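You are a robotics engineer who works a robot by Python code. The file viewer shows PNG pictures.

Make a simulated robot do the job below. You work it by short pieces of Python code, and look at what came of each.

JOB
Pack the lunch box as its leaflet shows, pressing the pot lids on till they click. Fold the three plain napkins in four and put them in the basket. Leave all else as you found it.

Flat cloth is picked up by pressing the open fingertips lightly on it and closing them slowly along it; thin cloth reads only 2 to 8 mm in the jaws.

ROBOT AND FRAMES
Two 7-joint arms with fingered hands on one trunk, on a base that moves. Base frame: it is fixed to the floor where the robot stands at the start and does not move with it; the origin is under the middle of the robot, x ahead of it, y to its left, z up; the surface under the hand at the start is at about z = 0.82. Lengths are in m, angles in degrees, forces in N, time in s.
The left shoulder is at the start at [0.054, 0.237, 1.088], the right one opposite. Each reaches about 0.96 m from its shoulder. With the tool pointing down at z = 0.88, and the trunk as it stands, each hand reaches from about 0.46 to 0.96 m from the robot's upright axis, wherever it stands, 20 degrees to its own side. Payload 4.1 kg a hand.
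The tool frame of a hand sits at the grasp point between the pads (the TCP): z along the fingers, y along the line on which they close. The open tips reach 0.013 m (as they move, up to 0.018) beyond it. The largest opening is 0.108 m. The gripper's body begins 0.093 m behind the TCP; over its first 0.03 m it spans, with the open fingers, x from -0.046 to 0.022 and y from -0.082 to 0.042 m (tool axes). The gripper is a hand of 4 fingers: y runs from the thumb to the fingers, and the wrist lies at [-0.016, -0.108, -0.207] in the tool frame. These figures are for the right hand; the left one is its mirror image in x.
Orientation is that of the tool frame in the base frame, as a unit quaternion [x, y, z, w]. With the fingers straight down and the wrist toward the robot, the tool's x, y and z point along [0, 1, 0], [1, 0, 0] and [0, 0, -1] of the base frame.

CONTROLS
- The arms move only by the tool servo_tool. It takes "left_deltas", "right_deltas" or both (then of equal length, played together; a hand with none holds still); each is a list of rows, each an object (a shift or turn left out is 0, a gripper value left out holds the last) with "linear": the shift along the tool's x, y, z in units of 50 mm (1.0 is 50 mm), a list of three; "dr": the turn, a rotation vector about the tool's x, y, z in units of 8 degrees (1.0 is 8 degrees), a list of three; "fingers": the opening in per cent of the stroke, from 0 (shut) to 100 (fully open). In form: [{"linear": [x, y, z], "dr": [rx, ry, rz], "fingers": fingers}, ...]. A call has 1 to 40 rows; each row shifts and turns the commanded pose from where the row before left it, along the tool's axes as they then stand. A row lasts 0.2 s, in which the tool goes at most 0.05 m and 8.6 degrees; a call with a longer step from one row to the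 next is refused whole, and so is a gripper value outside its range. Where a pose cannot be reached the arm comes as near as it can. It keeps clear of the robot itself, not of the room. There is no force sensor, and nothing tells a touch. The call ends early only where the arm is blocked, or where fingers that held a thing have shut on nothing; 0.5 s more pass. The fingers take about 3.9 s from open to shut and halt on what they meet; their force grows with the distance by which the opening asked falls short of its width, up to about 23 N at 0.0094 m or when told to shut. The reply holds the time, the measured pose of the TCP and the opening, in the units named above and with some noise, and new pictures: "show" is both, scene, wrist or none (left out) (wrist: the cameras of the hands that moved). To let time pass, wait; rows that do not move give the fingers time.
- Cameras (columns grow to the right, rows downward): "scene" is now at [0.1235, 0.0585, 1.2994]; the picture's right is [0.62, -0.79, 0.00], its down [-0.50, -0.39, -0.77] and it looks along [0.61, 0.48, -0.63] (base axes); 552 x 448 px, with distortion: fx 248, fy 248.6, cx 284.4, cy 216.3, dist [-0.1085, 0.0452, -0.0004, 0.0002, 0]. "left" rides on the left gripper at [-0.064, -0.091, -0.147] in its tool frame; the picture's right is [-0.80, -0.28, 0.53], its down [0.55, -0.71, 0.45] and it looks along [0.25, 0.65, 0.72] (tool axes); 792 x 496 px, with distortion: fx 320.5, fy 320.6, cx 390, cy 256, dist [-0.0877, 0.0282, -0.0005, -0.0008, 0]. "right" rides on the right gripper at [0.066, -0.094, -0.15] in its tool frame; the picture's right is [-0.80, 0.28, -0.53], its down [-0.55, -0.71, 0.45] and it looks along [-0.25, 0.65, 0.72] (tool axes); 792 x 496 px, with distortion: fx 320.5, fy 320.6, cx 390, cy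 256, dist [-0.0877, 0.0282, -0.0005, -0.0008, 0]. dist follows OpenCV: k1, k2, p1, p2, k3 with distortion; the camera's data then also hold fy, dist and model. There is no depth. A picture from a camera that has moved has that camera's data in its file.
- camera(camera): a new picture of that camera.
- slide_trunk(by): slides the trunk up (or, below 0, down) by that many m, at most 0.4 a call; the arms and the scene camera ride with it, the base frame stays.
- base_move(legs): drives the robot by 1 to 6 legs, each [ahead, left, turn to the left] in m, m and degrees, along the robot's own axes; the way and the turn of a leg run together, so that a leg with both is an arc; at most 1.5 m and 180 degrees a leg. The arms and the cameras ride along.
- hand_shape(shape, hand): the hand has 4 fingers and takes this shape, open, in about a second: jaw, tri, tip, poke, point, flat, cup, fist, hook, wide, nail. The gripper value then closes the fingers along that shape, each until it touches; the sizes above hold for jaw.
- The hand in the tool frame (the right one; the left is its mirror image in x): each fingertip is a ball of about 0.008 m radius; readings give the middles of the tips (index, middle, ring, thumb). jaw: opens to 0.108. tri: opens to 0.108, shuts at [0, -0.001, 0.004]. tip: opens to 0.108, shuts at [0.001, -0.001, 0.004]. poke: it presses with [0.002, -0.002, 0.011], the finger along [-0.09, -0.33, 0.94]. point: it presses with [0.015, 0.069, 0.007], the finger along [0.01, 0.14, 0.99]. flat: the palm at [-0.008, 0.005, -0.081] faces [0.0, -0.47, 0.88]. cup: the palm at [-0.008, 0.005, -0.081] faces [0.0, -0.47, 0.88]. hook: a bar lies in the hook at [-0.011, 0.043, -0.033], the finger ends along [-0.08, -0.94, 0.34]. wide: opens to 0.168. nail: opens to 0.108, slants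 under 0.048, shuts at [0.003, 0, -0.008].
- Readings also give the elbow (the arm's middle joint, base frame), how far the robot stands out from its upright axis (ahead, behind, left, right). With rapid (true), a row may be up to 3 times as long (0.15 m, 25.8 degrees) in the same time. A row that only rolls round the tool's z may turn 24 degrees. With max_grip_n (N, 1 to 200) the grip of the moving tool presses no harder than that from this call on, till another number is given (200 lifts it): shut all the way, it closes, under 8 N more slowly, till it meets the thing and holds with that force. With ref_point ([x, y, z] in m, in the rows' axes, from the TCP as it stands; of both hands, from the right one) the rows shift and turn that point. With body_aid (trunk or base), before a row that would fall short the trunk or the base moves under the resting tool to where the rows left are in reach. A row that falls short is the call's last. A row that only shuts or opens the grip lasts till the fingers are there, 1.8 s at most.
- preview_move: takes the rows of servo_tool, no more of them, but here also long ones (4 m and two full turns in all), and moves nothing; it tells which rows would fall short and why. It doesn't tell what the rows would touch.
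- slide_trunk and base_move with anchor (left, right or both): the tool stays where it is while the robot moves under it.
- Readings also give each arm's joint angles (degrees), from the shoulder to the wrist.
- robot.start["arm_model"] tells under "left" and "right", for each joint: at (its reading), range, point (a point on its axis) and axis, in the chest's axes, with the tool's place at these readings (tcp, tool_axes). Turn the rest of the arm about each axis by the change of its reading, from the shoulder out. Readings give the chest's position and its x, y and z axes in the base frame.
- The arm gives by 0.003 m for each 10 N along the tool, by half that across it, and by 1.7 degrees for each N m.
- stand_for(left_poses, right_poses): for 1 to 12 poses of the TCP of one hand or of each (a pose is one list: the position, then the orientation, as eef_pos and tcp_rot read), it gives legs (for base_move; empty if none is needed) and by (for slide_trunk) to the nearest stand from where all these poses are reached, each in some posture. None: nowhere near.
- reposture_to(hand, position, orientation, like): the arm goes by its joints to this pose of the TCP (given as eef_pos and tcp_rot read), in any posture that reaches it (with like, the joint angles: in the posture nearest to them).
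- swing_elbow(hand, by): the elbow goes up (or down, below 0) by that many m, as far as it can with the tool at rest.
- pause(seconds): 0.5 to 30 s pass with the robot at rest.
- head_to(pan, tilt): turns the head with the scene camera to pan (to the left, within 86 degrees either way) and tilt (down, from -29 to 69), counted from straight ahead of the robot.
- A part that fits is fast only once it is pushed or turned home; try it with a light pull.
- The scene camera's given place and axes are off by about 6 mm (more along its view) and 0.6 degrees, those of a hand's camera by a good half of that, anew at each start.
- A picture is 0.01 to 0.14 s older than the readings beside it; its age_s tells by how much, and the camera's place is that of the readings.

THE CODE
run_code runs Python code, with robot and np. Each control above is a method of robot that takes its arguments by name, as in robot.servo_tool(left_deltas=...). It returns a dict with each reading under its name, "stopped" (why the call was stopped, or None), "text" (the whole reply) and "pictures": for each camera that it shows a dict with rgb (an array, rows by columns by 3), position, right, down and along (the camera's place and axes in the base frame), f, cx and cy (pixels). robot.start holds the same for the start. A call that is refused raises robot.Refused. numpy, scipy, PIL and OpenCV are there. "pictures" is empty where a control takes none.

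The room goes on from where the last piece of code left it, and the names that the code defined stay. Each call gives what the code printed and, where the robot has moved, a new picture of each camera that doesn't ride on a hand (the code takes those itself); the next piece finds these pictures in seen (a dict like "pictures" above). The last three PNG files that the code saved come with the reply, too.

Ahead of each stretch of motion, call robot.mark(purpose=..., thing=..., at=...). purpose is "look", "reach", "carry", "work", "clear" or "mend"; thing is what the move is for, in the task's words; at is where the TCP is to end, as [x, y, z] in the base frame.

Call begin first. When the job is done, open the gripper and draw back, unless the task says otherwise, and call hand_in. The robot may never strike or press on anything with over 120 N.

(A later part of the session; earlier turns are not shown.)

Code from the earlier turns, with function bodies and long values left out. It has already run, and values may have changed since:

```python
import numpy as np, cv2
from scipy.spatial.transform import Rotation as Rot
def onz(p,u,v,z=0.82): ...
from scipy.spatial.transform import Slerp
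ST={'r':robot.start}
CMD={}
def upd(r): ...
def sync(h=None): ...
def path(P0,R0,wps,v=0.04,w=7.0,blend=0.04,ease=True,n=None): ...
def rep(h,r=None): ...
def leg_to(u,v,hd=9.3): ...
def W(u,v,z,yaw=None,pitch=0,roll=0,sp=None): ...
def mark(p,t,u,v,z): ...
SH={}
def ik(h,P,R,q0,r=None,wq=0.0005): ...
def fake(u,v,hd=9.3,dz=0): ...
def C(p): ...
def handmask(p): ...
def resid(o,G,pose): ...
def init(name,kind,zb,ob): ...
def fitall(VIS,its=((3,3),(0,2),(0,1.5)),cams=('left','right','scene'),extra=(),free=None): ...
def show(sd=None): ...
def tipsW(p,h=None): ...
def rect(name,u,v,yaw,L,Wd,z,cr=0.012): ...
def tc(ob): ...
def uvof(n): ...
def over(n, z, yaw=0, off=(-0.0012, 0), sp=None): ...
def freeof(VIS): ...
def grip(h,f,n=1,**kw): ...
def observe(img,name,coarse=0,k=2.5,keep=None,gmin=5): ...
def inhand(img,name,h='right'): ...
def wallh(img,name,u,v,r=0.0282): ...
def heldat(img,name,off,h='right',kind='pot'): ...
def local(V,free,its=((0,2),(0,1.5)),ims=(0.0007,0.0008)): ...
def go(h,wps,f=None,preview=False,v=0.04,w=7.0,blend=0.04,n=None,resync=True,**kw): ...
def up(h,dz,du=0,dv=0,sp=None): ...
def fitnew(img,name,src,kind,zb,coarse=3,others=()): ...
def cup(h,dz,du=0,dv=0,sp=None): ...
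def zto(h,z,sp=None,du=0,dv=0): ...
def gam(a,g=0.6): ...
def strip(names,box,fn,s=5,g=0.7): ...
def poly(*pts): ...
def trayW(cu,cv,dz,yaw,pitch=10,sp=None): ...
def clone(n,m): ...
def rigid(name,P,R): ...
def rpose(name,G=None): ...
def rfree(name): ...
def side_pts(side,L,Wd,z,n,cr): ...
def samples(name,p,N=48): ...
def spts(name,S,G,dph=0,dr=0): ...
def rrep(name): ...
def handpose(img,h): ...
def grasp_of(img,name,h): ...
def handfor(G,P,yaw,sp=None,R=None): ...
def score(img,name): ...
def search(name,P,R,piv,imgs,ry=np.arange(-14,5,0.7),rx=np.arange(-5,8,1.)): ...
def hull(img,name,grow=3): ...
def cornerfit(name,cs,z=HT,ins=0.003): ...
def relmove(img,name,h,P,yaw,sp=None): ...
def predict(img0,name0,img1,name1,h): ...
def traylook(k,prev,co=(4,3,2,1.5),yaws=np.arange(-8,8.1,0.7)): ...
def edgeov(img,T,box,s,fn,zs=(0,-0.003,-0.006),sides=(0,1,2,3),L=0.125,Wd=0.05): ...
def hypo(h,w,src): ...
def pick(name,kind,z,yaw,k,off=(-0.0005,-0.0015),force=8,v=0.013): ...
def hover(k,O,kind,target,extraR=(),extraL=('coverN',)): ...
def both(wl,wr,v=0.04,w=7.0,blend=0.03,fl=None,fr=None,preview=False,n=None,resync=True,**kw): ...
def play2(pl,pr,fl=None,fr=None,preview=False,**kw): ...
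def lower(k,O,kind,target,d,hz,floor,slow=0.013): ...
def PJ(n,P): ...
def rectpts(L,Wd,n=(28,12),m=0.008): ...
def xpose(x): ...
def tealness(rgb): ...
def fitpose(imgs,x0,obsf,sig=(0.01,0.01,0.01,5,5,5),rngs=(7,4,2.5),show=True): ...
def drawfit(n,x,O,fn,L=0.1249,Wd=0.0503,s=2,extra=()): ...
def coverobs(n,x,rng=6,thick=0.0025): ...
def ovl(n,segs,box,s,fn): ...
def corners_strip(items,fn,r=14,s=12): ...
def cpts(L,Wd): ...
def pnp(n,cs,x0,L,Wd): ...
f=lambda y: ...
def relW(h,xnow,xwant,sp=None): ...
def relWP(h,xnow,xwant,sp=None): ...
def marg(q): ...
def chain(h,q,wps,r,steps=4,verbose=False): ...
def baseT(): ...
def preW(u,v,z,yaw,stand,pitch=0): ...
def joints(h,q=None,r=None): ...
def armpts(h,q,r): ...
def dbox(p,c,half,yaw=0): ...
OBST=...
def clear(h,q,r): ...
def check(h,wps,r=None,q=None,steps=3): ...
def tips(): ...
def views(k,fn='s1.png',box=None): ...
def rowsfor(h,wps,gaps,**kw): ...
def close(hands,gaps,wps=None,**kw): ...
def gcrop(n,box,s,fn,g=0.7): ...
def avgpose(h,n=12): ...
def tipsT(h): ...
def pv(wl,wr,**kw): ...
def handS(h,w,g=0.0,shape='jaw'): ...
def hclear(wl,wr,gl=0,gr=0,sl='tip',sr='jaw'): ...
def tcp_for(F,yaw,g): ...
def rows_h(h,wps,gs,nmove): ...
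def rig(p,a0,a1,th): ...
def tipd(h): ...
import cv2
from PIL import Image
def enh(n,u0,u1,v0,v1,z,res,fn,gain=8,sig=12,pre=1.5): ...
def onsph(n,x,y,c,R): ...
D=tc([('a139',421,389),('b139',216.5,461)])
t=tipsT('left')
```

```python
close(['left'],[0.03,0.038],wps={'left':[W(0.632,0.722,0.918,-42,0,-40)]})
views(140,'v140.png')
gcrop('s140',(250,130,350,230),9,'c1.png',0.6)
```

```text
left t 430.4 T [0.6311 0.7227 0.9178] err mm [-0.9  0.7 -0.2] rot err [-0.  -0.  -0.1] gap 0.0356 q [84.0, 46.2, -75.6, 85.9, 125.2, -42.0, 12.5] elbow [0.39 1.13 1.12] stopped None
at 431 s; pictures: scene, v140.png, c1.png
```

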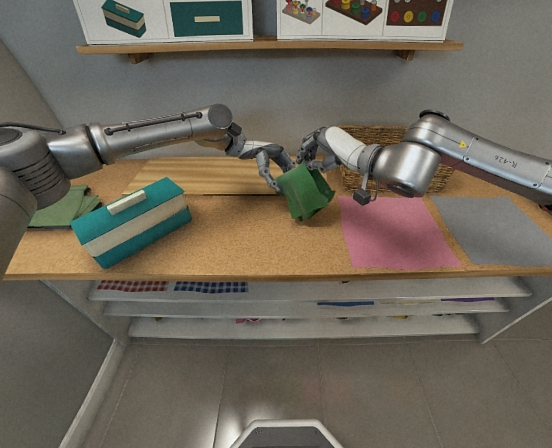

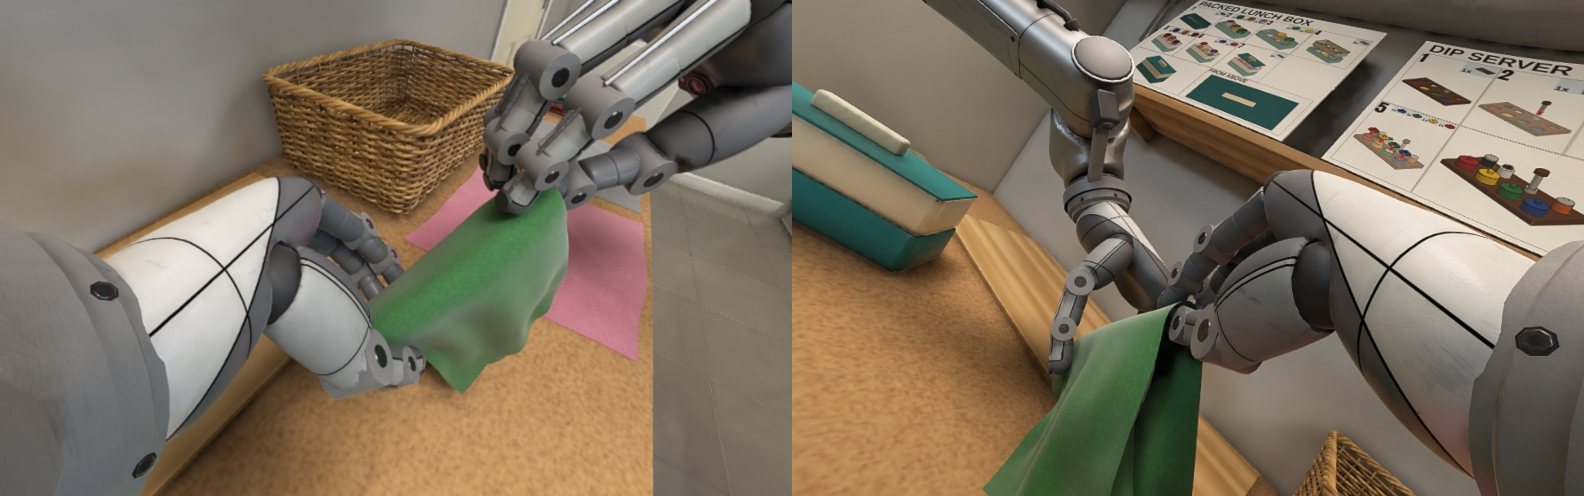

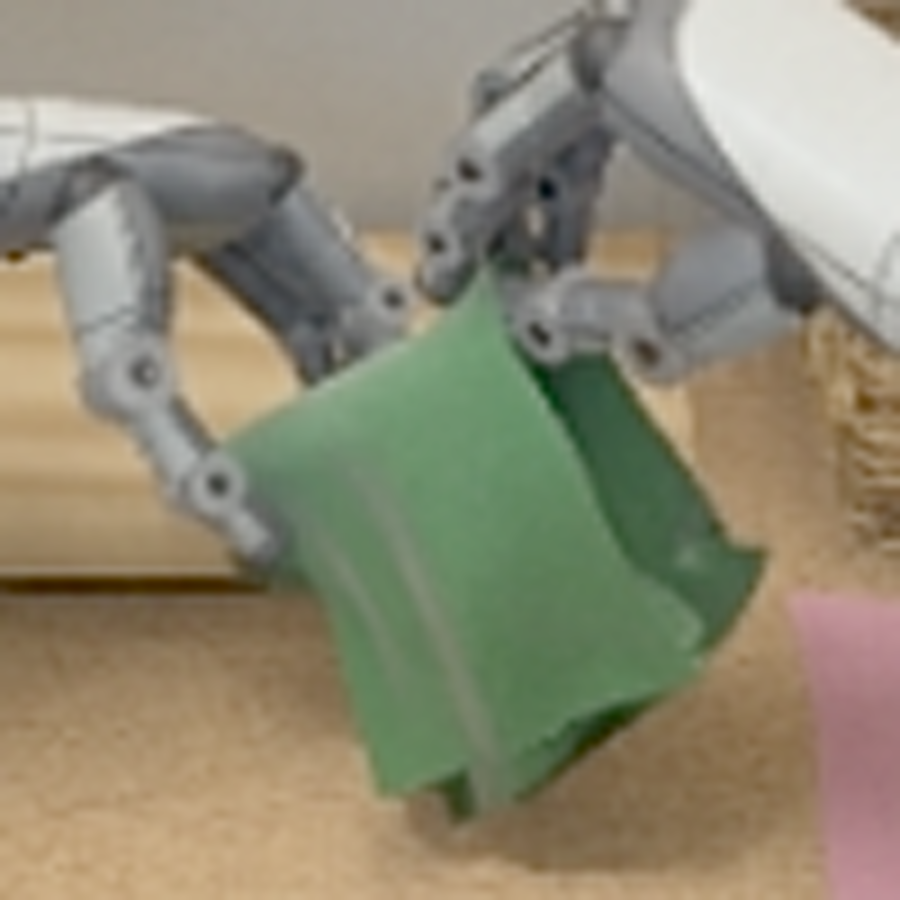

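```python
close(['left'],[0.03,0.022,0.014,0.007,0,0],wps={'left':[W(0.631,0.721,0.923,-42,0,-40)]})
print(tipd('left'))
views(141,'v141.png')
gcrop('s141',(250,130,350,230),9,'c1.png',0.6)
```

```text
left t 433.0 T [0.6305 0.7214 0.9227] err mm [-0.5  0.4 -0.3] rot err [-0.  -0.  -0.1] gap 0.0104 q [84.3, 46.3, -75.6, 86.1, 125.1, -42.1, 13.0] elbow [0.39 1.13 1.12] stopped None
(array([[0.6343, 0.7055, 0.9255],
       [0.6415, 0.7173, 0.9132],
       [0.6508, 0.7307, 0.9053],
       [0.6282, 0.7223, 0.9245]]), array([0.0179, 0.0182]))
at 434 s; pictures: scene, v141.png, c1.png
```

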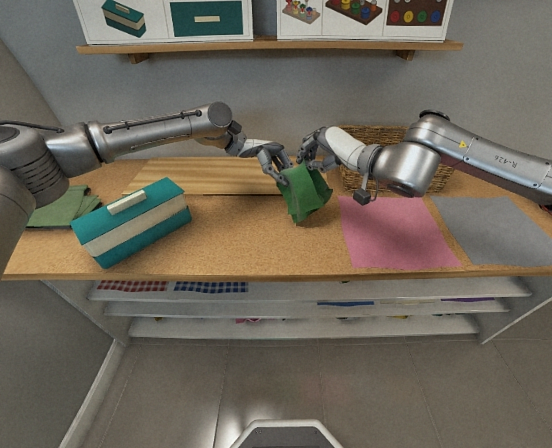

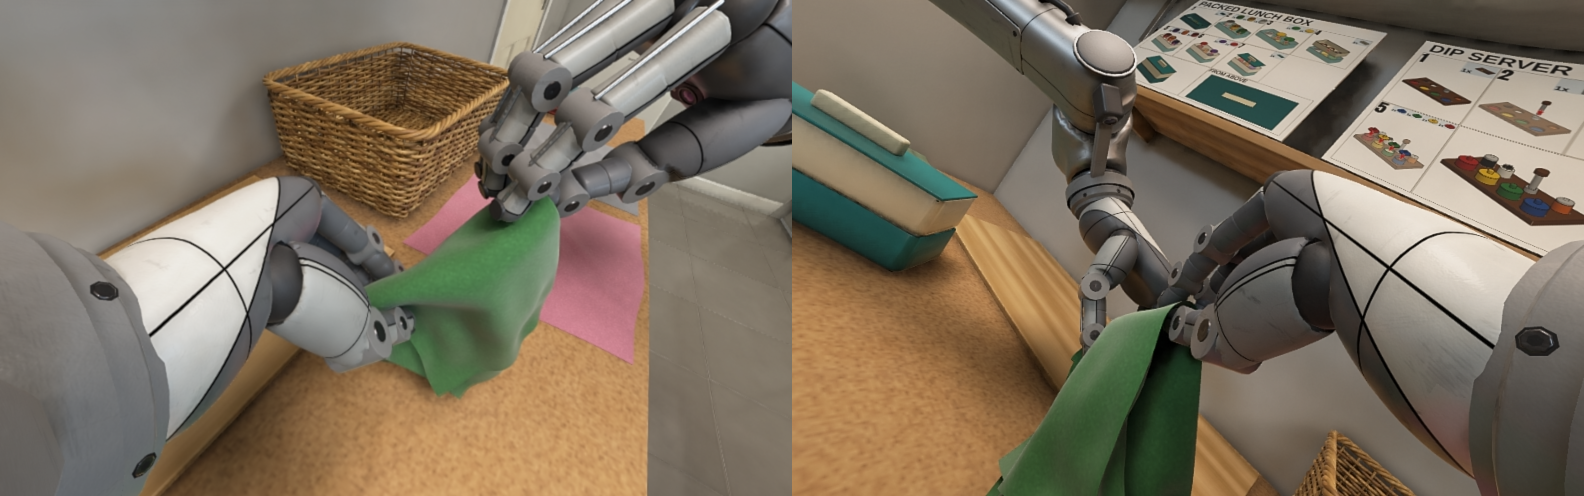

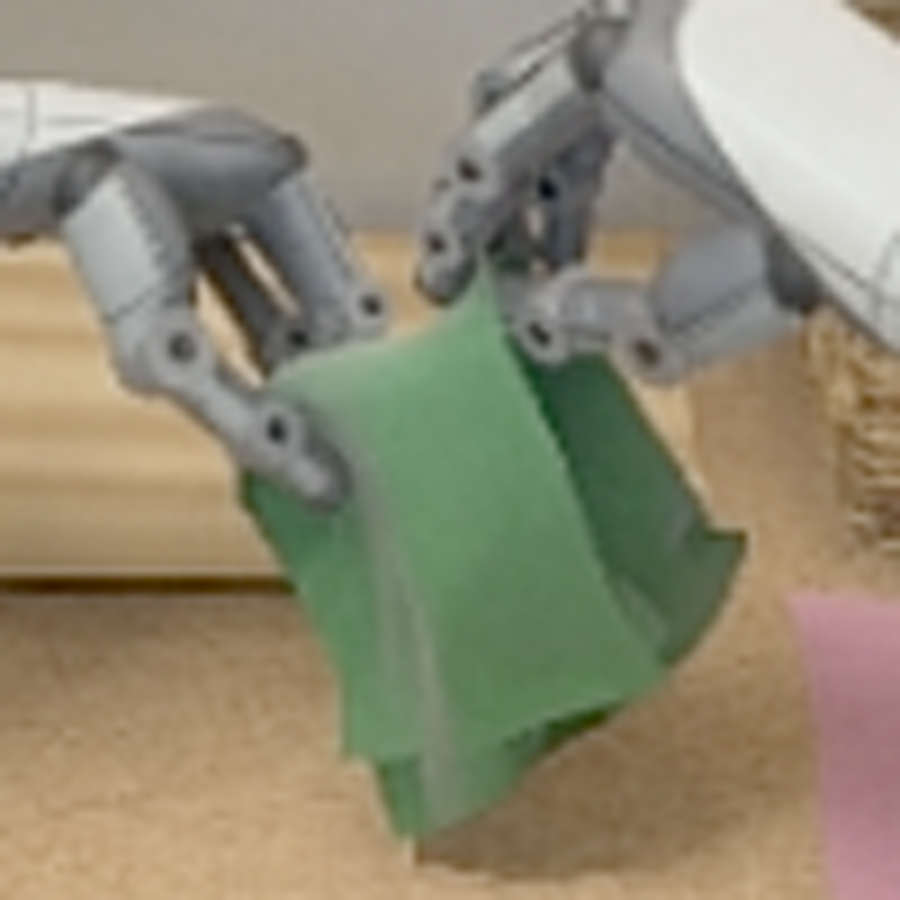

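```python
def bclear(h,w,g=0.0):
    P,R=handS(h,w,g,'jaw'); best=(9,None)
    zs=np.linspace(0.825,0.93,8); pts=[];rad=[]
    for z in zs:
        t=(z-0.825)/0.105; u0,u1,v0,v1=0.728-0.012*t,0.937+0.013*t,0.218-0.015*t,0.527+0.018*t
        for a in np.linspace(0,1,40):
            pts+=[(u0,v0+(v1-v0)*a,z),(u1,v0+(v1-v0)*a,z),(u0+(u1-u0)*a,v0,z),(u0+(u1-u0)*a,v1,z)]
    pts=np.array(pts); D=np.linalg.norm(P[:,None]-pts[None],axis=2)-R[:,None]-0.009
    sh=min(dbox(p,*OBST['shelf'])-r_ for p,r_ in zip(P,R))
    return round(float(D.min()),3),int(D.min(1).argmin()),round(float(sh),3)
VB=0.322
def basketpath(vb,dv,dz,du,zl=0.0,yl=-10,rl=-20):
    R=[(0.66,1.05,43,15),(0.765,1.062,43,18),(0.79,0.975,43,12),(0.835,0.895+zl,43,10),(0.872,0.853+zl,43,10)]
    L=[(0.66,1.05+dz,yl,5),(0.76,1.062+dz,yl,10),(0.785,0.975+dz,yl,5),(0.825,0.895+dz*0.7+zl,yl,-3),(0.872+du,0.853+zl,yl,-12)]
    return [W(u,vb+dv,z,y,p,rl) for u,z,y,p in L],[W(u,vb,z,y,p) for u,z,y,p in R]
WL,WR=basketpath(VB,0.092,-0.024,-0.026)
for st in [(0.02,0.375),(0.0,0.40),(0.03,0.42)]:
    print('stand',st); rr=fake(*st); check('left',WL,rr);check('right',WR,rr)
for a,b in zip(WL,WR): print(hclear(a,b,0,0,'jaw','jaw'),bclear('left',a),bclear('right',b))
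print(bclear('left',WL[-1],0.03),bclear('right',WR[-1],0.03),hclear(WL[-1],WR[-1],0.03,0.03,'jaw','jaw'))
def overlay(n,pts,fn,box=None,s=2):
    im=np.ascontiguousarray(SH[n]['rgb']).copy(); im=cv2.resize(im,None,fx=s,fy=s,interpolation=cv2.INTER_CUBIC)
    for p in pts:
        x,y=PJ(n,p); cv2.circle(im,(int((x+0.5)*s),int((y+0.5)*s)),2,(0,255,255),-1)
    if box: im=im[box[1]*s:box[3]*s,box[0]*s:box[2]*s]
    Image.fromarray(im).save(fn)
rim=[(u,v,0.932) for u in(0.716,0.95) for v in np.linspace(0.203,0.545,12)]+[(u,v,0.932) for v in(0.203,0.545) for u in np.linspace(0.716,0.95,8)]
overlay('a136',rim,'c1.png',(350,20,650,240),3);overlay('s135',rim,'c2.png',(320,110,480,210),6)
```

```text
stand (0.02, 0.375)
left [0.66  0.414 1.026] marg 23 err 0.0 elbow [0.42 0.83 1.16] {}
left [0.76  0.414 1.038] marg 40 err 0.0 elbow [0.44 0.79 1.15] {}
left [0.785 0.414 0.951] marg 48 err 0.0 elbow [0.45 0.78 1.11] {'shelf': np.float64(0.074)}
left [0.825 0.414 0.878] marg 62 err 0.0 elbow [0.47 0.73 1.08] {'shelf': np.float64(0.077), 'basket': np.float64(0.046)}
left [0.846 0.414 0.853] marg 51 err 0.0 elbow [0.49 0.66 1.07] {'basket': np.float64(0.029)}
right [0.66  0.322 1.05 ] marg 10 err 0.0 elbow [ 0.42 -0.09  1.13] {}
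right [0.765 0.322 1.062] marg 0 err 1.27 elbow [ 0.44 -0.05  1.17] {}
right [0.79  0.322 0.975] marg 0 err 2.05 elbow [ 0.45 -0.03  1.15] {}
right [0.835 0.322 0.895] marg 0 err 3.44 elbow [0.47 0.01 1.13] {'basket': np.float64(0.054)}
right [0.872 0.322 0.853] marg 0 err 4.71 elbow [0.48 0.03 1.11] {'basket': np.float64(0.01)}
stand (0.0, 0.4)
left [0.66  0.414 1.026] marg 28 err 0.0 elbow [0.41 0.83 1.16] {}
left [0.76  0.414 1.038] marg 46 err 0.0 elbow [0.43 0.79 1.15] {}
left [0.785 0.414 0.951] marg 55 err 0.0 elbow [0.45 0.77 1.11] {'shelf': np.float64(0.074)}
left [0.825 0.414 0.878] marg 56 err 0.0 elbow [0.46 0.72 1.08] {'shelf': np.float64(0.078), 'basket': np.float64(0.046)}
left [0.846 0.414 0.853] marg 35 err 0.0 elbow [0.47 0.62 1.08] {'basket': np.float64(0.029)}
right [0.66  0.322 1.05 ] marg 3 err 0.0 elbow [ 0.39 -0.07  1.12] {}
right [0.765 0.322 1.062] marg 0 err 2.36 elbow [ 0.41 -0.03  1.17] {}
right [0.79  0.322 0.975] marg 0 err 3.11 elbow [ 0.43 -0.01  1.16] {}
right [0.835 0.322 0.895] marg 0 err 4.48 elbow [0.45 0.03 1.13] {'basket': np.float64(0.052)}
right [0.872 0.322 0.853] marg 0 err 5.75 elbow [0.46 0.05 1.11] {'basket': np.float64(0.008)}
stand (0.03, 0.42)
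left [0.66  0.414 1.026] marg 23 err 0.0 elbow [0.45 0.84 1.16] {}
left [0.76  0.414 1.038] marg 41 err 0.0 elbow [0.47 0.81 1.15] {}
left [0.785 0.414 0.951] marg 48 err 0.0 elbow [0.48 0.8  1.11] {'shelf': np.float64(0.073)}
left [0.825 0.414 0.878] marg 58 err 0.0 elbow [0.49 0.75 1.08] {'shelf': np.float64(0.075), 'basket': np.float64(0.046)}
left [0.846 0.414 0.853] marg 48 err 0.0 elbow [0.5  0.69 1.07] {'basket': np.float64(0.029)}
right [0.66  0.322 1.05 ] marg 6 err 0.0 elbow [ 0.4  -0.08  1.13] {}
right [0.765 0.322 1.062] marg 0 err 1.87 elbow [ 0.42 -0.04  1.16] {}
right [0.79  0.322 0.975] marg 0 err 2.53 elbow [ 0.44 -0.02  1.16] {}
right [0.835 0.322 0.895] marg 0 err 3.76 elbow [0.46 0.02 1.14] {'basket': np.float64(0.054)}
right [0.872 0.322 0.853] marg 0 err 4.9 elbow [0.48 0.04 1.12] {'basket': np.float64(0.01)}
(0.046, 14, 14) (0.076, 24, 0.14) (0.104, 24, 0.119)
(0.046, 14, 14) (0.091, 12, 0.063) (0.115, 12, 0.034)
(0.042, 14, 14) (0.042, 11, 0.091) (0.061, 12, 0.077)
(0.038, 14, 14) (0.046, 9, 0.083) (0.047, 22, 0.087)
(0.031, 14, 14) (0.024, 21, 0.081) (0.005, 22, 0.113)
(0.017, 22, 0.081) (-0.001, 22, 0.113) (0.023, 14, 14)
Traceback (most recent call last):
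  File "code215", line 28, in <module>
    overlay('a136',rim,'c1.png',(350,20,650,240),3);overlay('s135',rim,'c2.png',(320,110,480,210),6)
    ~~~~~~~^^^^^^^^^^^^^^^^^^^^^^^^^^^^^^^^^^^^^^^^
  File "code215", line 24, in overlay
    x,y=PJ(n,p); cv2.circle(im,(int((x+0.5)*s),int((y+0.5)*s)),2,(0,255,255),-1)
    ^^^
ValueError: not enough values to unpack (expected 2, got 1)
at 434 s; pictures: none, as the robot has not moved
```

```python
def minmarg(h,wps,r,q=None):
    q=np.array(ST['r'][h+'_joint angles']) if q is None else q; prev=None; m=999;emax=0; cl=9
    for w in wps:
        seq=[(w[0],w[1])] if prev is None else [(prev[0]+(w[0]-prev[0])*t,Slerp([0,1],Rot.concatenate([prev[1],w[1]]))(t)) for t in np.linspace(0,1,4)[1:]]
        for P,R in seq: q,e=ik(h,P,R,q,r)
        m=min(m,marg(q));emax=max(emax,e);cl=min(cl,min(clear(h,q,r).values()));prev=w
    return round(m),round(float(emax),2),round(float(cl),3)
def bp(vb,dv,dz,du,zl=0.0,yr=35,pr=15,yl=-10,rl=-20,ue=0.868):
    R=[(0.66,1.05,yr,pr+5),(0.765,1.06,yr,pr+5),(0.79,0.975,yr,pr+2),(0.833,0.895+zl,yr,pr),(ue,0.853+zl,yr,pr)]
    L=[(0.66,1.05+dz,yl,5),(0.76,1.06+dz,yl,10),(0.785,0.975+dz,yl,5),(0.823,0.895+dz*0.7+zl,yl,-3),(ue+du,0.853+zl,yl,-10)]
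    return [W(u,vb+dv,z,y,p,rl) for u,z,y,p in L],[W(u,vb,z,y,p) for u,z,y,p in R]
for st in [(0.06,0.375,9.3),(0.09,0.33,9.3),(0.08,0.25,9.3),(0.08,0.18,9.3),(0.06,0.25,24.3)]:
    rr=fake(*st); s=str(st)
    for yr in (25,35,43):
        WL,WR=bp(0.33,0.092,-0.024,-0.026,yr=yr); s+=' | %d %s'%(yr,minmarg('right',WR,rr))
    print(s,' L',minmarg('left',WL,rr))
WL,WR=bp(0.33,0.092,-0.024,-0.026,yr=35)
for a,b in zip(WL,WR): print(hclear(a,b,0,0,'jaw','jaw'),bclear('left',a),bclear('right',b))
def overlay(n,pts,fn,box=None,s=2):
    im=np.ascontiguousarray(SH[n]['rgb']).copy(); im=cv2.resize(im,None,fx=s,fy=s,interpolation=cv2.INTER_CUBIC)
    for p in pts:
        x,y=np.ravel(PJ(n,p))[:2]; cv2.circle(im,(int((x+0.5)*s),int((y+0.5)*s)),2,(0,255,255),-1)
    if box: im=im[box[1]*s:box[3]*s,box[0]*s:box[2]*s]
    Image.fromarray(im).save(fn)
overlay('a136',rim,'c1.png',(350,20,650,240),3);overlay('s135',rim,'c2.png',(320,110,480,210),6)
print(ST['r']['stands out'])
```

```text
(0.06, 0.375, 9.3) | 25 (17, 0.0, 0.008) | 35 (0, 0.35, 0.008) | 43 (0, 2.59, 0.005)  L (15, 0.0, 0.028)
(0.09, 0.33, 9.3) | 25 (26, 0.0, 0.008) | 35 (8, 0.0, 0.008) | 43 (0, 1.0, 0.007)  L (8, 0.0, 0.028)
(0.08, 0.25, 9.3) | 25 (30, 0.0, 0.008) | 35 (10, 0.0, 0.008) | 43 (0, 0.68, 0.007)  L (10, 0.0, 0.028)
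(0.08, 0.18, 9.3) | 25 (30, 0.0, 0.008) | 35 (11, 0.0, 0.008) | 43 (0, 0.53, 0.007)  L (12, 0.0, 0.028)
(0.06, 0.25, 24.3) | 25 (26, 0.0, 0.008) | 35 (19, 0.0, 0.008) | 43 (1, 0.0, 0.008)  L (25, 0.0, 0.028)
(0.05, 15, 15) (0.076, 24, 0.14) (0.105, 24, 0.127)
(0.048, 14, 14) (0.089, 12, 0.064) (0.113, 12, 0.041)
(0.047, 14, 14) (0.042, 11, 0.091) (0.059, 11, 0.097)
(0.042, 14, 14) (0.042, 8, 0.084) (0.041, 9, 0.109)
(0.036, 14, 14) (0.031, 21, 0.085) (0.013, 22, 0.129)
[0.77, 0.29, 0.47, 0.6]
at 434 s; pictures: c1.png, c2.png
```

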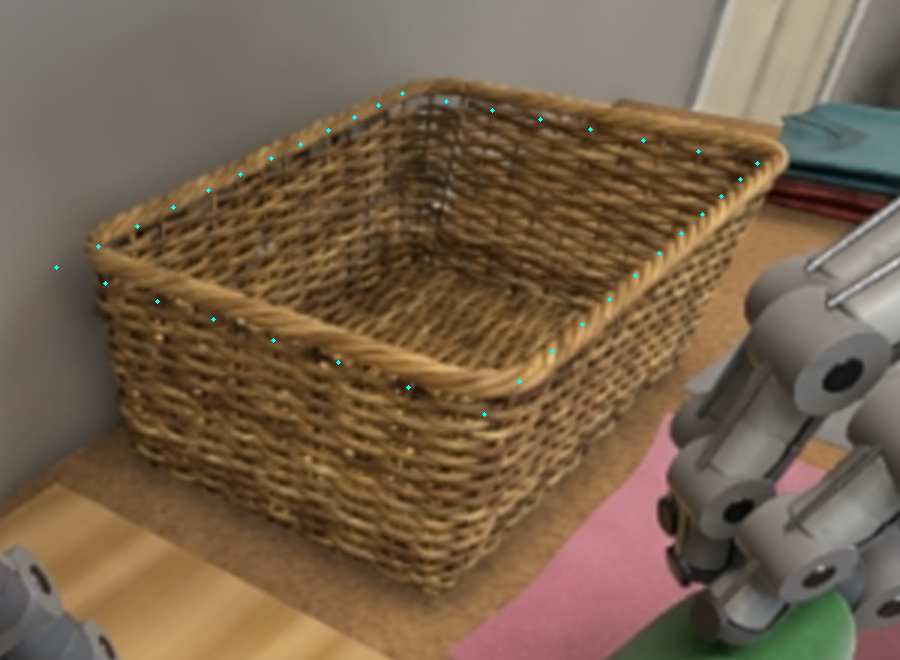

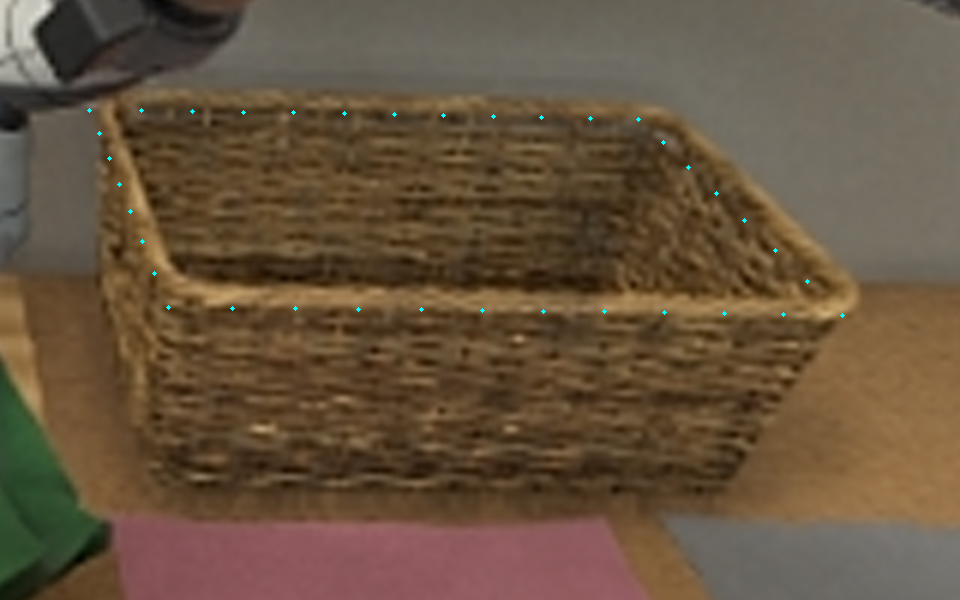

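```python
obs={'v1':[('a136',400,111.7),('a136',450,129),('a136',496.7,145),('s135',340.8,137.5),('s135',345,149.2)],
'u0':[('a136',540,131.7),('a136',576.7,100),('a136',603.3,78.3),('s135',370,159.3),('s135',420,160),('s135',453.3,160.8)],
'v0':[('a136',523.3,52.3),('a136',583.3,62.7),('s135',440,137.5),('s135',455,151.7)],
'u1':[('a136',406.7,86.7),('a136',460,60),('s135',361.7,126.7),('s135',411.7,127.7)]}
for z in (0.932,0.938,0.944,0.95):
    print(z,{k:[round(float(onz(C(n),x-0.5,y-0.5,z)[0 if k[0]=='u' else 1]),3) for n,x,y in l] for k,l in obs.items()})
```

```text
0.932 {'v1': [0.525, 0.528, 0.529, 0.538, 0.54], 'u0': [0.716, 0.714, 0.709, 0.728, 0.728, 0.726], 'v0': [0.166, 0.161, 0.182, 0.183], 'u1': [0.959, 0.96, 0.968, 0.968]}
0.938 {'v1': [0.535, 0.538, 0.539, 0.541, 0.543], 'u0': [0.713, 0.71, 0.706, 0.718, 0.717, 0.715], 'v0': [0.186, 0.182, 0.191, 0.192], 'u1': [0.949, 0.95, 0.954, 0.953]}
0.944 {'v1': [0.546, 0.548, 0.549, 0.544, 0.546], 'u0': [0.709, 0.707, 0.702, 0.707, 0.706, 0.704], 'v0': [0.207, 0.202, 0.2, 0.201], 'u1': [0.938, 0.939, 0.939, 0.938]}
0.95 {'v1': [0.556, 0.558, 0.559, 0.547, 0.549], 'u0': [0.705, 0.703, 0.699, 0.696, 0.696, 0.694], 'v0': [0.228, 0.223, 0.209, 0.21], 'u1': [0.927, 0.928, 0.924, 0.924]}
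at 434 s; pictures: none, as the robot has not moved
```

```python
OBST['basket']=((0.8235,0.3735,0.885),(0.124,0.18,0.066),0)
_p=[]
for z in np.linspace(0.825,0.944,9):
    t=(z-0.825)/0.119; u0,u1,v0,v1=0.725-0.018*t,0.922+0.018*t,0.221-0.02*t,0.526+0.02*t
    for a in np.linspace(0,1,50): _p+=[(u0,v0+(v1-v0)*a,z),(u1,v0+(v1-v0)*a,z),(u0+(u1-u0)*a,v0,z),(u0+(u1-u0)*a,v1,z)]
BP=np.array(_p)
def bclear(h,w,g=0.0):
    P,R=handS(h,w,g,'jaw'); D=np.linalg.norm(P[:,None]-BP[None],axis=2)-R[:,None]-0.007
    sh=min(dbox(p,*OBST['shelf'])-r_ for p,r_ in zip(P,R))
    return round(float(D.min()),3),int(D.min(1).argmin()),round(float(sh),3)
def armb(h,wps,r,q=None):
    q=np.array(ST['r'][h+'_joint angles']) if q is None else q; out=[]
    for w in wps:
        q,e=ik(h,w[0],w[1],q,r); pts=armpts(h,q,r)
        out.append((round(marg(q)),round(float(min(np.linalg.norm(BP-p,axis=1).min()-rad-0.007 for p,rad in pts)),3),round(float(min(dbox(p,*OBST['shelf'])-rad for p,rad in pts)),3)))
    return out
print(onz(C('a136'),495,216,0.818),onz(C('a136'),392,166,0.818),onz(C('s135'),346,191,0.818),onz(C('s135'),441,192,0.818))
wl=[W(0.61,0.76,0.975,-28,2,-30),W(0.566,0.792,1.05,-12,5,-20)]
wr=[W(0.582,0.687,1.03,37,30),W(0.56,0.70,1.075,30,15)]
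sync();pl=path(*CMD['left'],wl,n=9);pr=path(*CMD['right'],wr,n=9)
d=[np.linalg.norm(a[0]-b[0]) for a,b in zip(pl,pr)];print(np.round(d,3),np.linalg.norm(CMD['left'][0]-CMD['right'][0]))
def keepd(pl,pr,d0,d1):
    out=[]
    for i,(a,b) in enumerate(zip(pl,pr)):
        e=a[0]-b[0]; out.append((b[0]+e/np.linalg.norm(e)*(d0+(d1-d0)*(i+1)/len(pl)),a[1]))
    return out
pl=keepd(pl,pr,np.linalg.norm(CMD['left'][0]-CMD['right'][0]),0.097)
hc=[hclear(a,b,0,0,'jaw','jaw')[0] for a,b in zip(pl,pr)];print(hc);assert min(hc)>0.01
check('left',wl);check('right',wr)
mark('carry','green napkin',0.56,0.745,1.06)
play2(pl,pr)
views(142,'v142.png')
gcrop('s142',(230,80,350,220),7,'c1.png',0.6)
```

```text
[0.72821234 0.52126333 0.818     ] [0.9393879  0.51312995 0.818     ] [0.72447515 0.52992002 0.818     ] [0.71947079 0.21230033 0.818     ]
[0.093 0.093 0.093 0.094 0.094 0.093 0.093 0.094 0.096] 0.09427327298868962
[0.057, 0.058, 0.059, 0.058, 0.057, 0.054, 0.053, 0.052, 0.05]
left [0.61  0.76  0.975] marg 34 err 0.0 elbow [0.35 1.19 1.16] {}
left [0.566 0.792 1.05 ] marg 18 err 0.0 elbow [0.32 1.21 1.21] {}
right [0.582 0.687 1.03 ] marg 30 err 0.0 elbow [0.33 0.24 1.12] {}
right [0.56  0.7   1.075] marg 37 err 0.0 elbow [0.36 0.29 1.18] {}
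left t 436.7 T [0.5663 0.7931 1.0501] err mm [ 0.2 -0.3  0.5] rot err [-0.   0.1 -0.1] gap 0.003 q [118.8, 66.5, -108.3, 126.1, 66.0, -37.3, 97.6] elbow [0.28 1.18 1.31] stopped None
right t 436.7 T [0.5593 0.7004 1.0752] err mm [-0.7  0.4  0.2] rot err [ 0.2  0.3 -0.1] gap 0.0023 q [90.9, 57.6, -57.3, 107.3, -108.3, 66.5, -133.9] elbow [0.35 0.29 1.19] stopped None
at 437 s; pictures: scene, v142.png, c1.png
```

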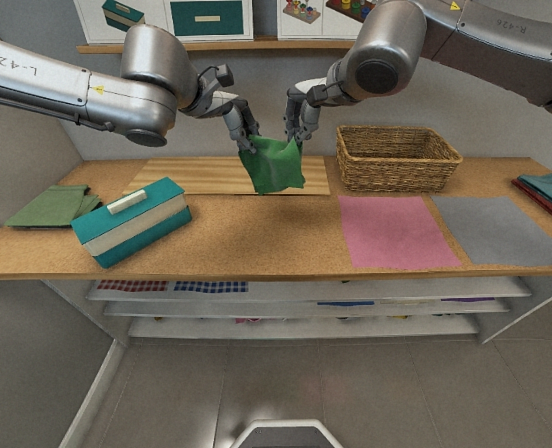

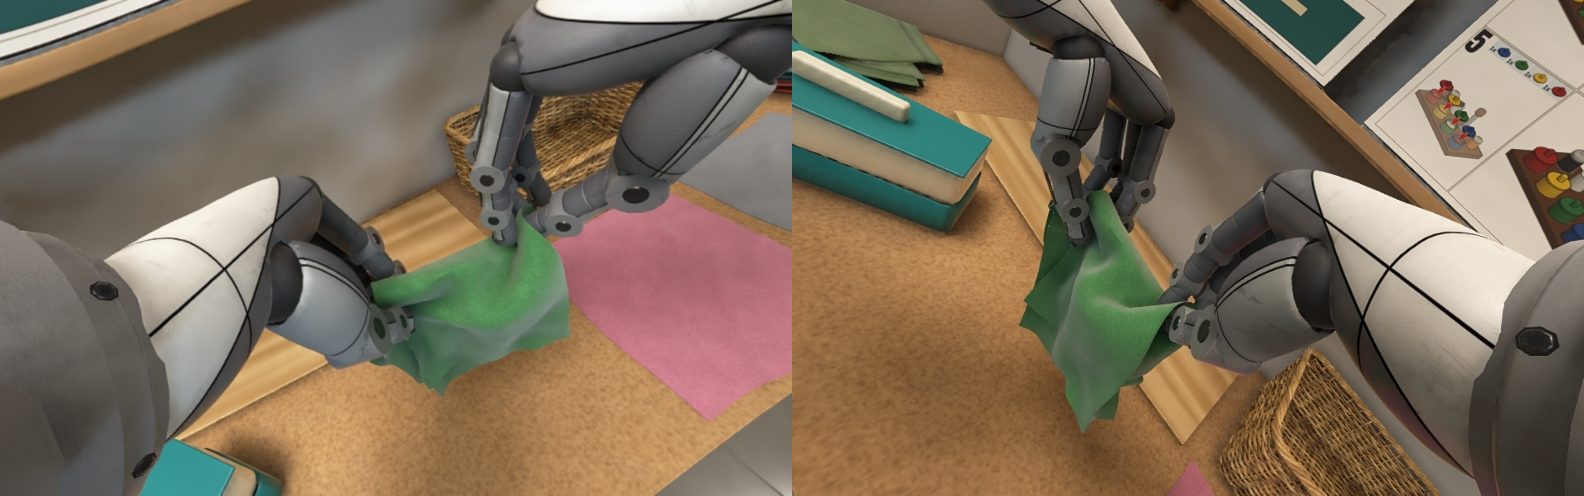

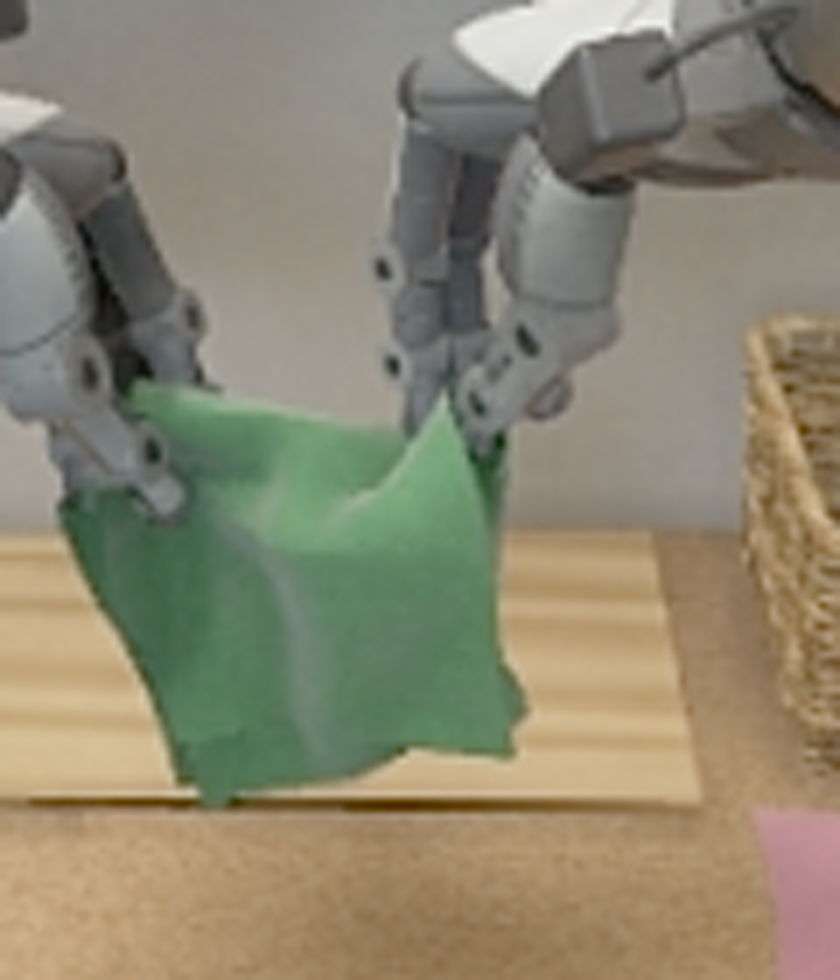

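```python
print(tipd('left')[1],tipd('right')[1])
lg=leg_to(0.055,0.36); print(lg)
mark('carry','green napkin',0.665,0.375,1.06)
r=upd(robot.base_move(legs=[lg])); sync(); print(baseT(),r['stopped']); rep('left');rep('right')
def bp(vb,d,dz,du,zl=0.0,yr=28,yl=-12,rl=-18,ue=0.858):
    R=[(0.752,1.075,yr,18),(0.775,0.985,yr,12),(0.82,0.90+zl,yr,5),(ue,0.856+zl,yr,2)]
    L=[(0.754,1.075+dz,yl,10),(0.777,0.985+dz,yl,5),(0.815,0.90+dz*0.6+zl,yl,-3),(ue+du,0.856+zl,yl,-10)]
    wr=[W(u,vb,z,y,p) for u,z,y,p in R]
    wl=[W(u,vb+np.sqrt(d*d-(u-a[0])**2-(z-a[1])**2),z,y,p,rl) for (u,z,y,p),a in zip(L,R)]
    return wl,wr
WL,WR=bp(0.322,0.106,-0.016,-0.016)
for a,b in zip(WL,WR): print(hclear(a,b,0,0,'jaw','jaw'),bclear('left',a),bclear('right',b))
print(armb('left',WL,ST['r']));print(armb('right',WR,ST['r']))
both(WL,WR,v=0.025,preview=True)
views(143,'v143.png')
```

```text
[0.0173 0.019 ] [0.015  0.0164]
[0.10358939846540019, -0.37036397319666414, -0.5]
(np.float64(0.054285977865130806), np.float64(0.35935058453719887), -0.10000000000000142) None
left t 440.4 T [0.6691 0.4208 1.0504] err mm [0. 0. 0.] rot err [0. 0. 0.] gap 0.003 q [118.9, 66.5, -108.3, 126.1, 66.3, -37.2, 97.3] elbow [0.39 0.81 1.31] stopped None
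right t 440.4 T [0.6616 0.3283 1.0751] err mm [0. 0. 0.] rot err [0. 0. 0.] gap 0.0023 q [90.9, 57.6, -57.3, 107.3, -108.4, 66.5, -133.8] elbow [ 0.45 -0.08  1.19] stopped None
(0.057, 14, 14) (0.1, 12, 0.049) (0.114, 12, 0.039)
(0.054, 14, 14) (0.047, 11, 0.089) (0.054, 12, 0.091)
(0.048, 14, 14) (0.043, 8, 0.073) (0.045, 9, 0.079)
(0.043, 14, 14) (0.019, 22, 0.078) (0.007, 22, 0.088)
[(31, 0.207, 0.1), (36, 0.121, 0.072), (39, 0.06, 0.061), (49, 0.036, 0.081)]
[(28, 0.221, 0.116), (24, 0.139, 0.085), (13, 0.072, 0.072), (2, 0.053, 0.091)]
['every row is in reach', 'left fingertips at the last pose, as now bent (base frame): [[0.773, 0.545, 0.852], [0.772, 0.563, 0.847], [0.767, 0.582, 0.847], [0.759, 0.554, 0.856]]']
at 441 s; pictures: scene, v143.png
```

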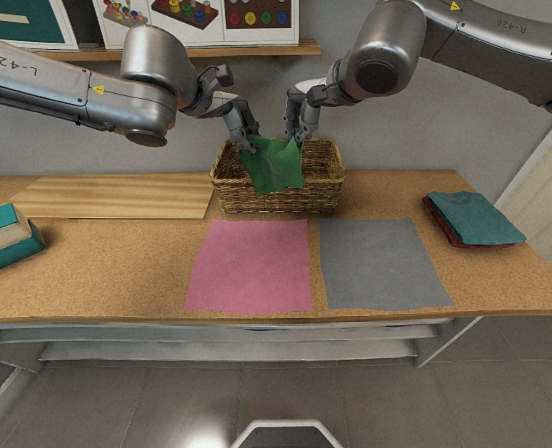

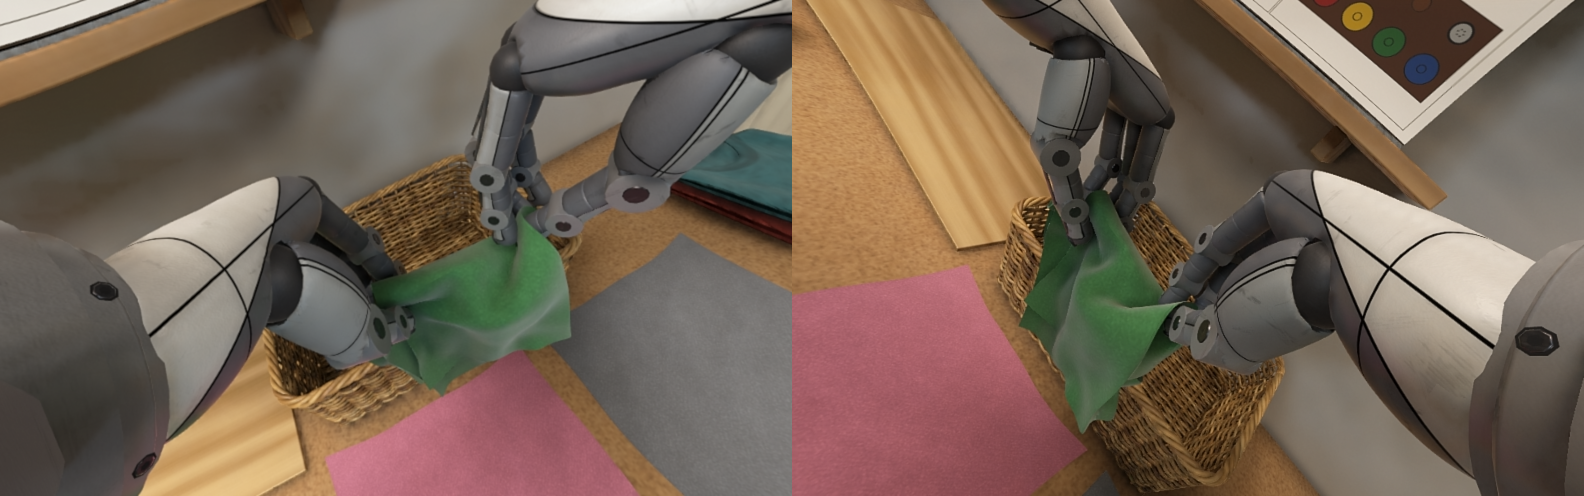

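```python
def bp(vb,d,dz,du,zl=0.0,yr=28,yl=-12,rl=-18,ue=0.853):
    R=[(0.755,1.075,yr,18),(0.778,0.985,yr-2,12),(0.82,0.90+zl,yr-4,7),(ue,0.856+zl,yr-5,5)]
    L=[(0.757,1.075+dz,yl,10),(0.78,0.985+dz,yl,5),(0.815,0.90+dz*0.6+zl,yl,-3),(ue+du,0.858+zl,yl,-10)]
    wr=[W(u,vb,z,y,p) for u,z,y,p in R]
    wl=[W(u,vb+np.sqrt(d*d-(u-a[0])**2-(z-a[1])**2),z,y,p,rl) for (u,z,y,p),a in zip(L,R)]
    return wl,wr
WL,WR=bp(0.322,0.106,-0.016,-0.014)
for a,b in zip(WL,WR): print(hclear(a,b,0,0,'jaw','jaw'),bclear('left',a),bclear('right',b))
print(armb('right',WR,ST['r']))
overlay('s143',[(u,v,0.9435) for u in(0.707,0.94) for v in np.linspace(0.201,0.546,12)],'c1.png',(190,120,370,230),5)
mark('carry','green napkin',0.85,0.375,0.856)
both(WL,WR,v=0.024,blend=0.025)
views(144,'v144.png')
```

```text
(0.057, 14, 14) (0.101, 12, 0.047) (0.115, 12, 0.037)
(0.054, 14, 14) (0.05, 11, 0.086) (0.057, 12, 0.09)
(0.05, 14, 14) (0.043, 8, 0.073) (0.041, 9, 0.09)
(0.047, 14, 14) (0.022, 22, 0.077) (0.015, 22, 0.101)
[(27, 0.221, 0.113), (27, 0.139, 0.082), (21, 0.067, 0.071), (15, 0.051, 0.097)]
left t 444.6 T [0.8387 0.4248 0.857 ] err mm [-0.3 -2.3 -1. ] rot err [-0.1  0.2 -0.4] gap 0.0034 q [98.3, 39.6, -105.6, 76.3, 107.0, -34.6, 43.9] elbow [0.51 0.69 1.18] stopped None
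right t 444.6 T [0.8523 0.3259 0.8574] err mm [-0.7  3.9  1.4] rot err [0.4 0.3 0.3] gap 0.0021 q [79.0, 35.9, -66.5, 62.6, -110.6, 51.2, -157.0] elbow [0.51 0.02 1.07] stopped None
at 445 s; pictures: scene, c1.png, v144.png
```

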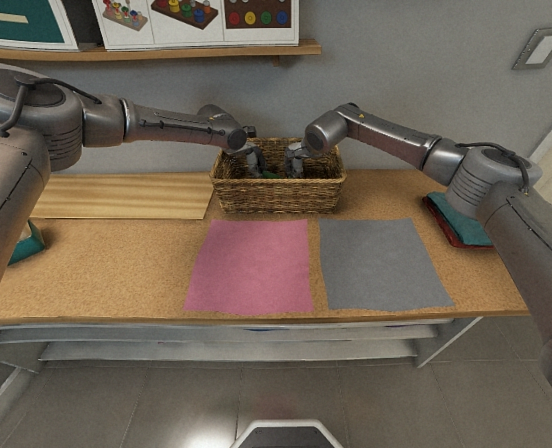

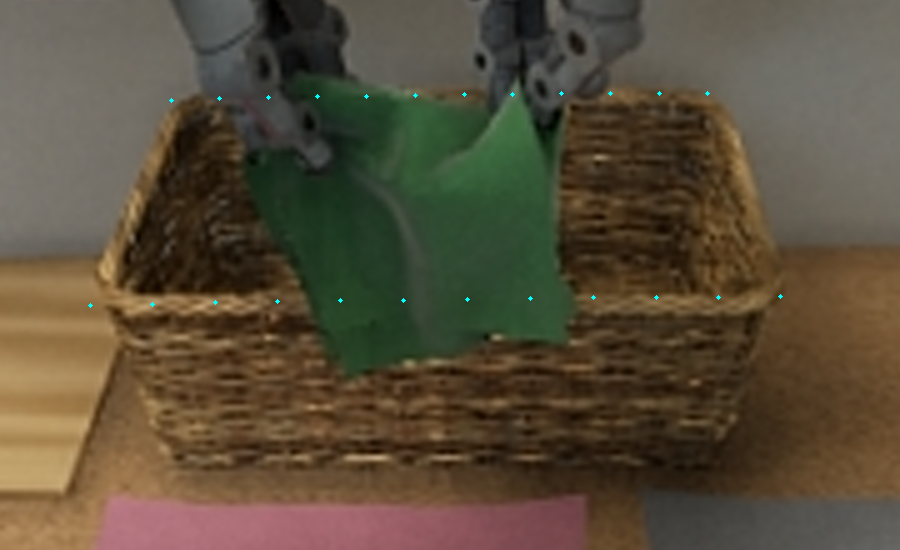

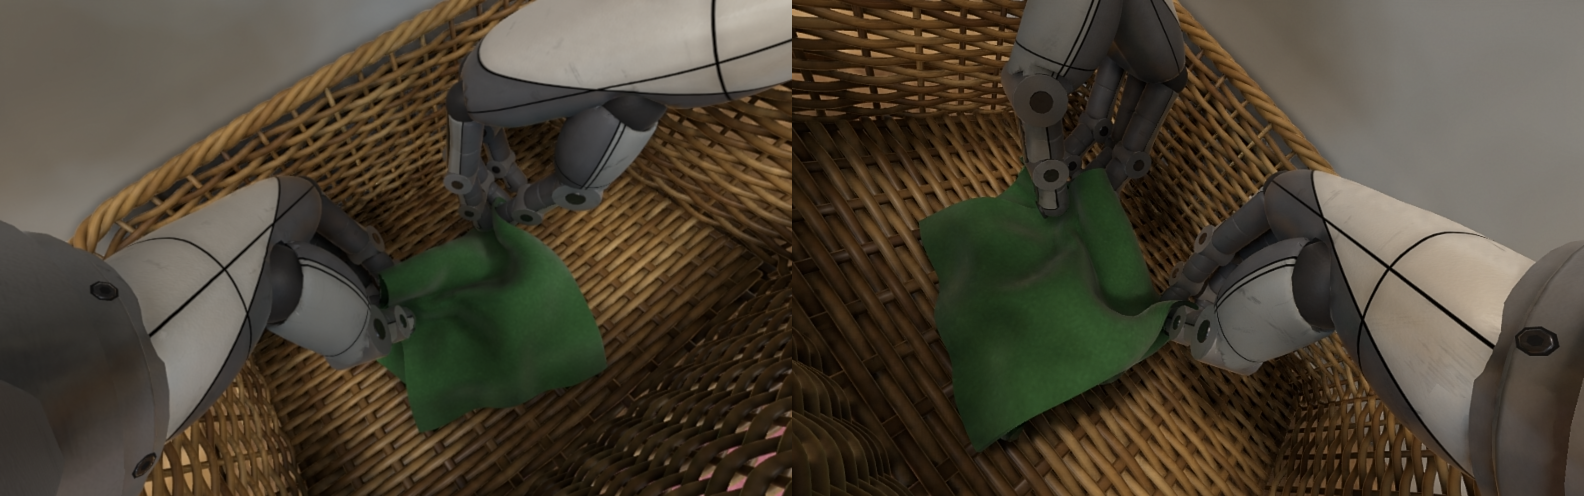

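```python
tc([('a144',422,432),('b144',128,222)]);tc([('a144',607,364),('b144',186,452)])
gcrop('a144',(360,190,640,450),3,'c1.png',0.5)
gcrop('b144',(110,150,420,470),3,'c2.png',0.5)
print(tipsT('left'),tipsT('right'))
```

```text
[0.7818 0.449  0.8315] [array([-0.3, -1.8]), array([-2.4, -0.1])]
[0.7474 0.3435 0.8359] [array([-0.2, -0.5]), array([-0.8,  0.3])]
[[0.8478 0.4118 0.8528]
 [0.8487 0.4298 0.8477]
 [0.848  0.4493 0.8482]
 [0.8344 0.4233 0.8579]] [[0.8592 0.338  0.8541]
 [0.8639 0.3204 0.8535]
 [0.866  0.3017 0.8574]
 [0.8503 0.3279 0.8572]]
at 445 s; pictures: c1.png, c2.png
```

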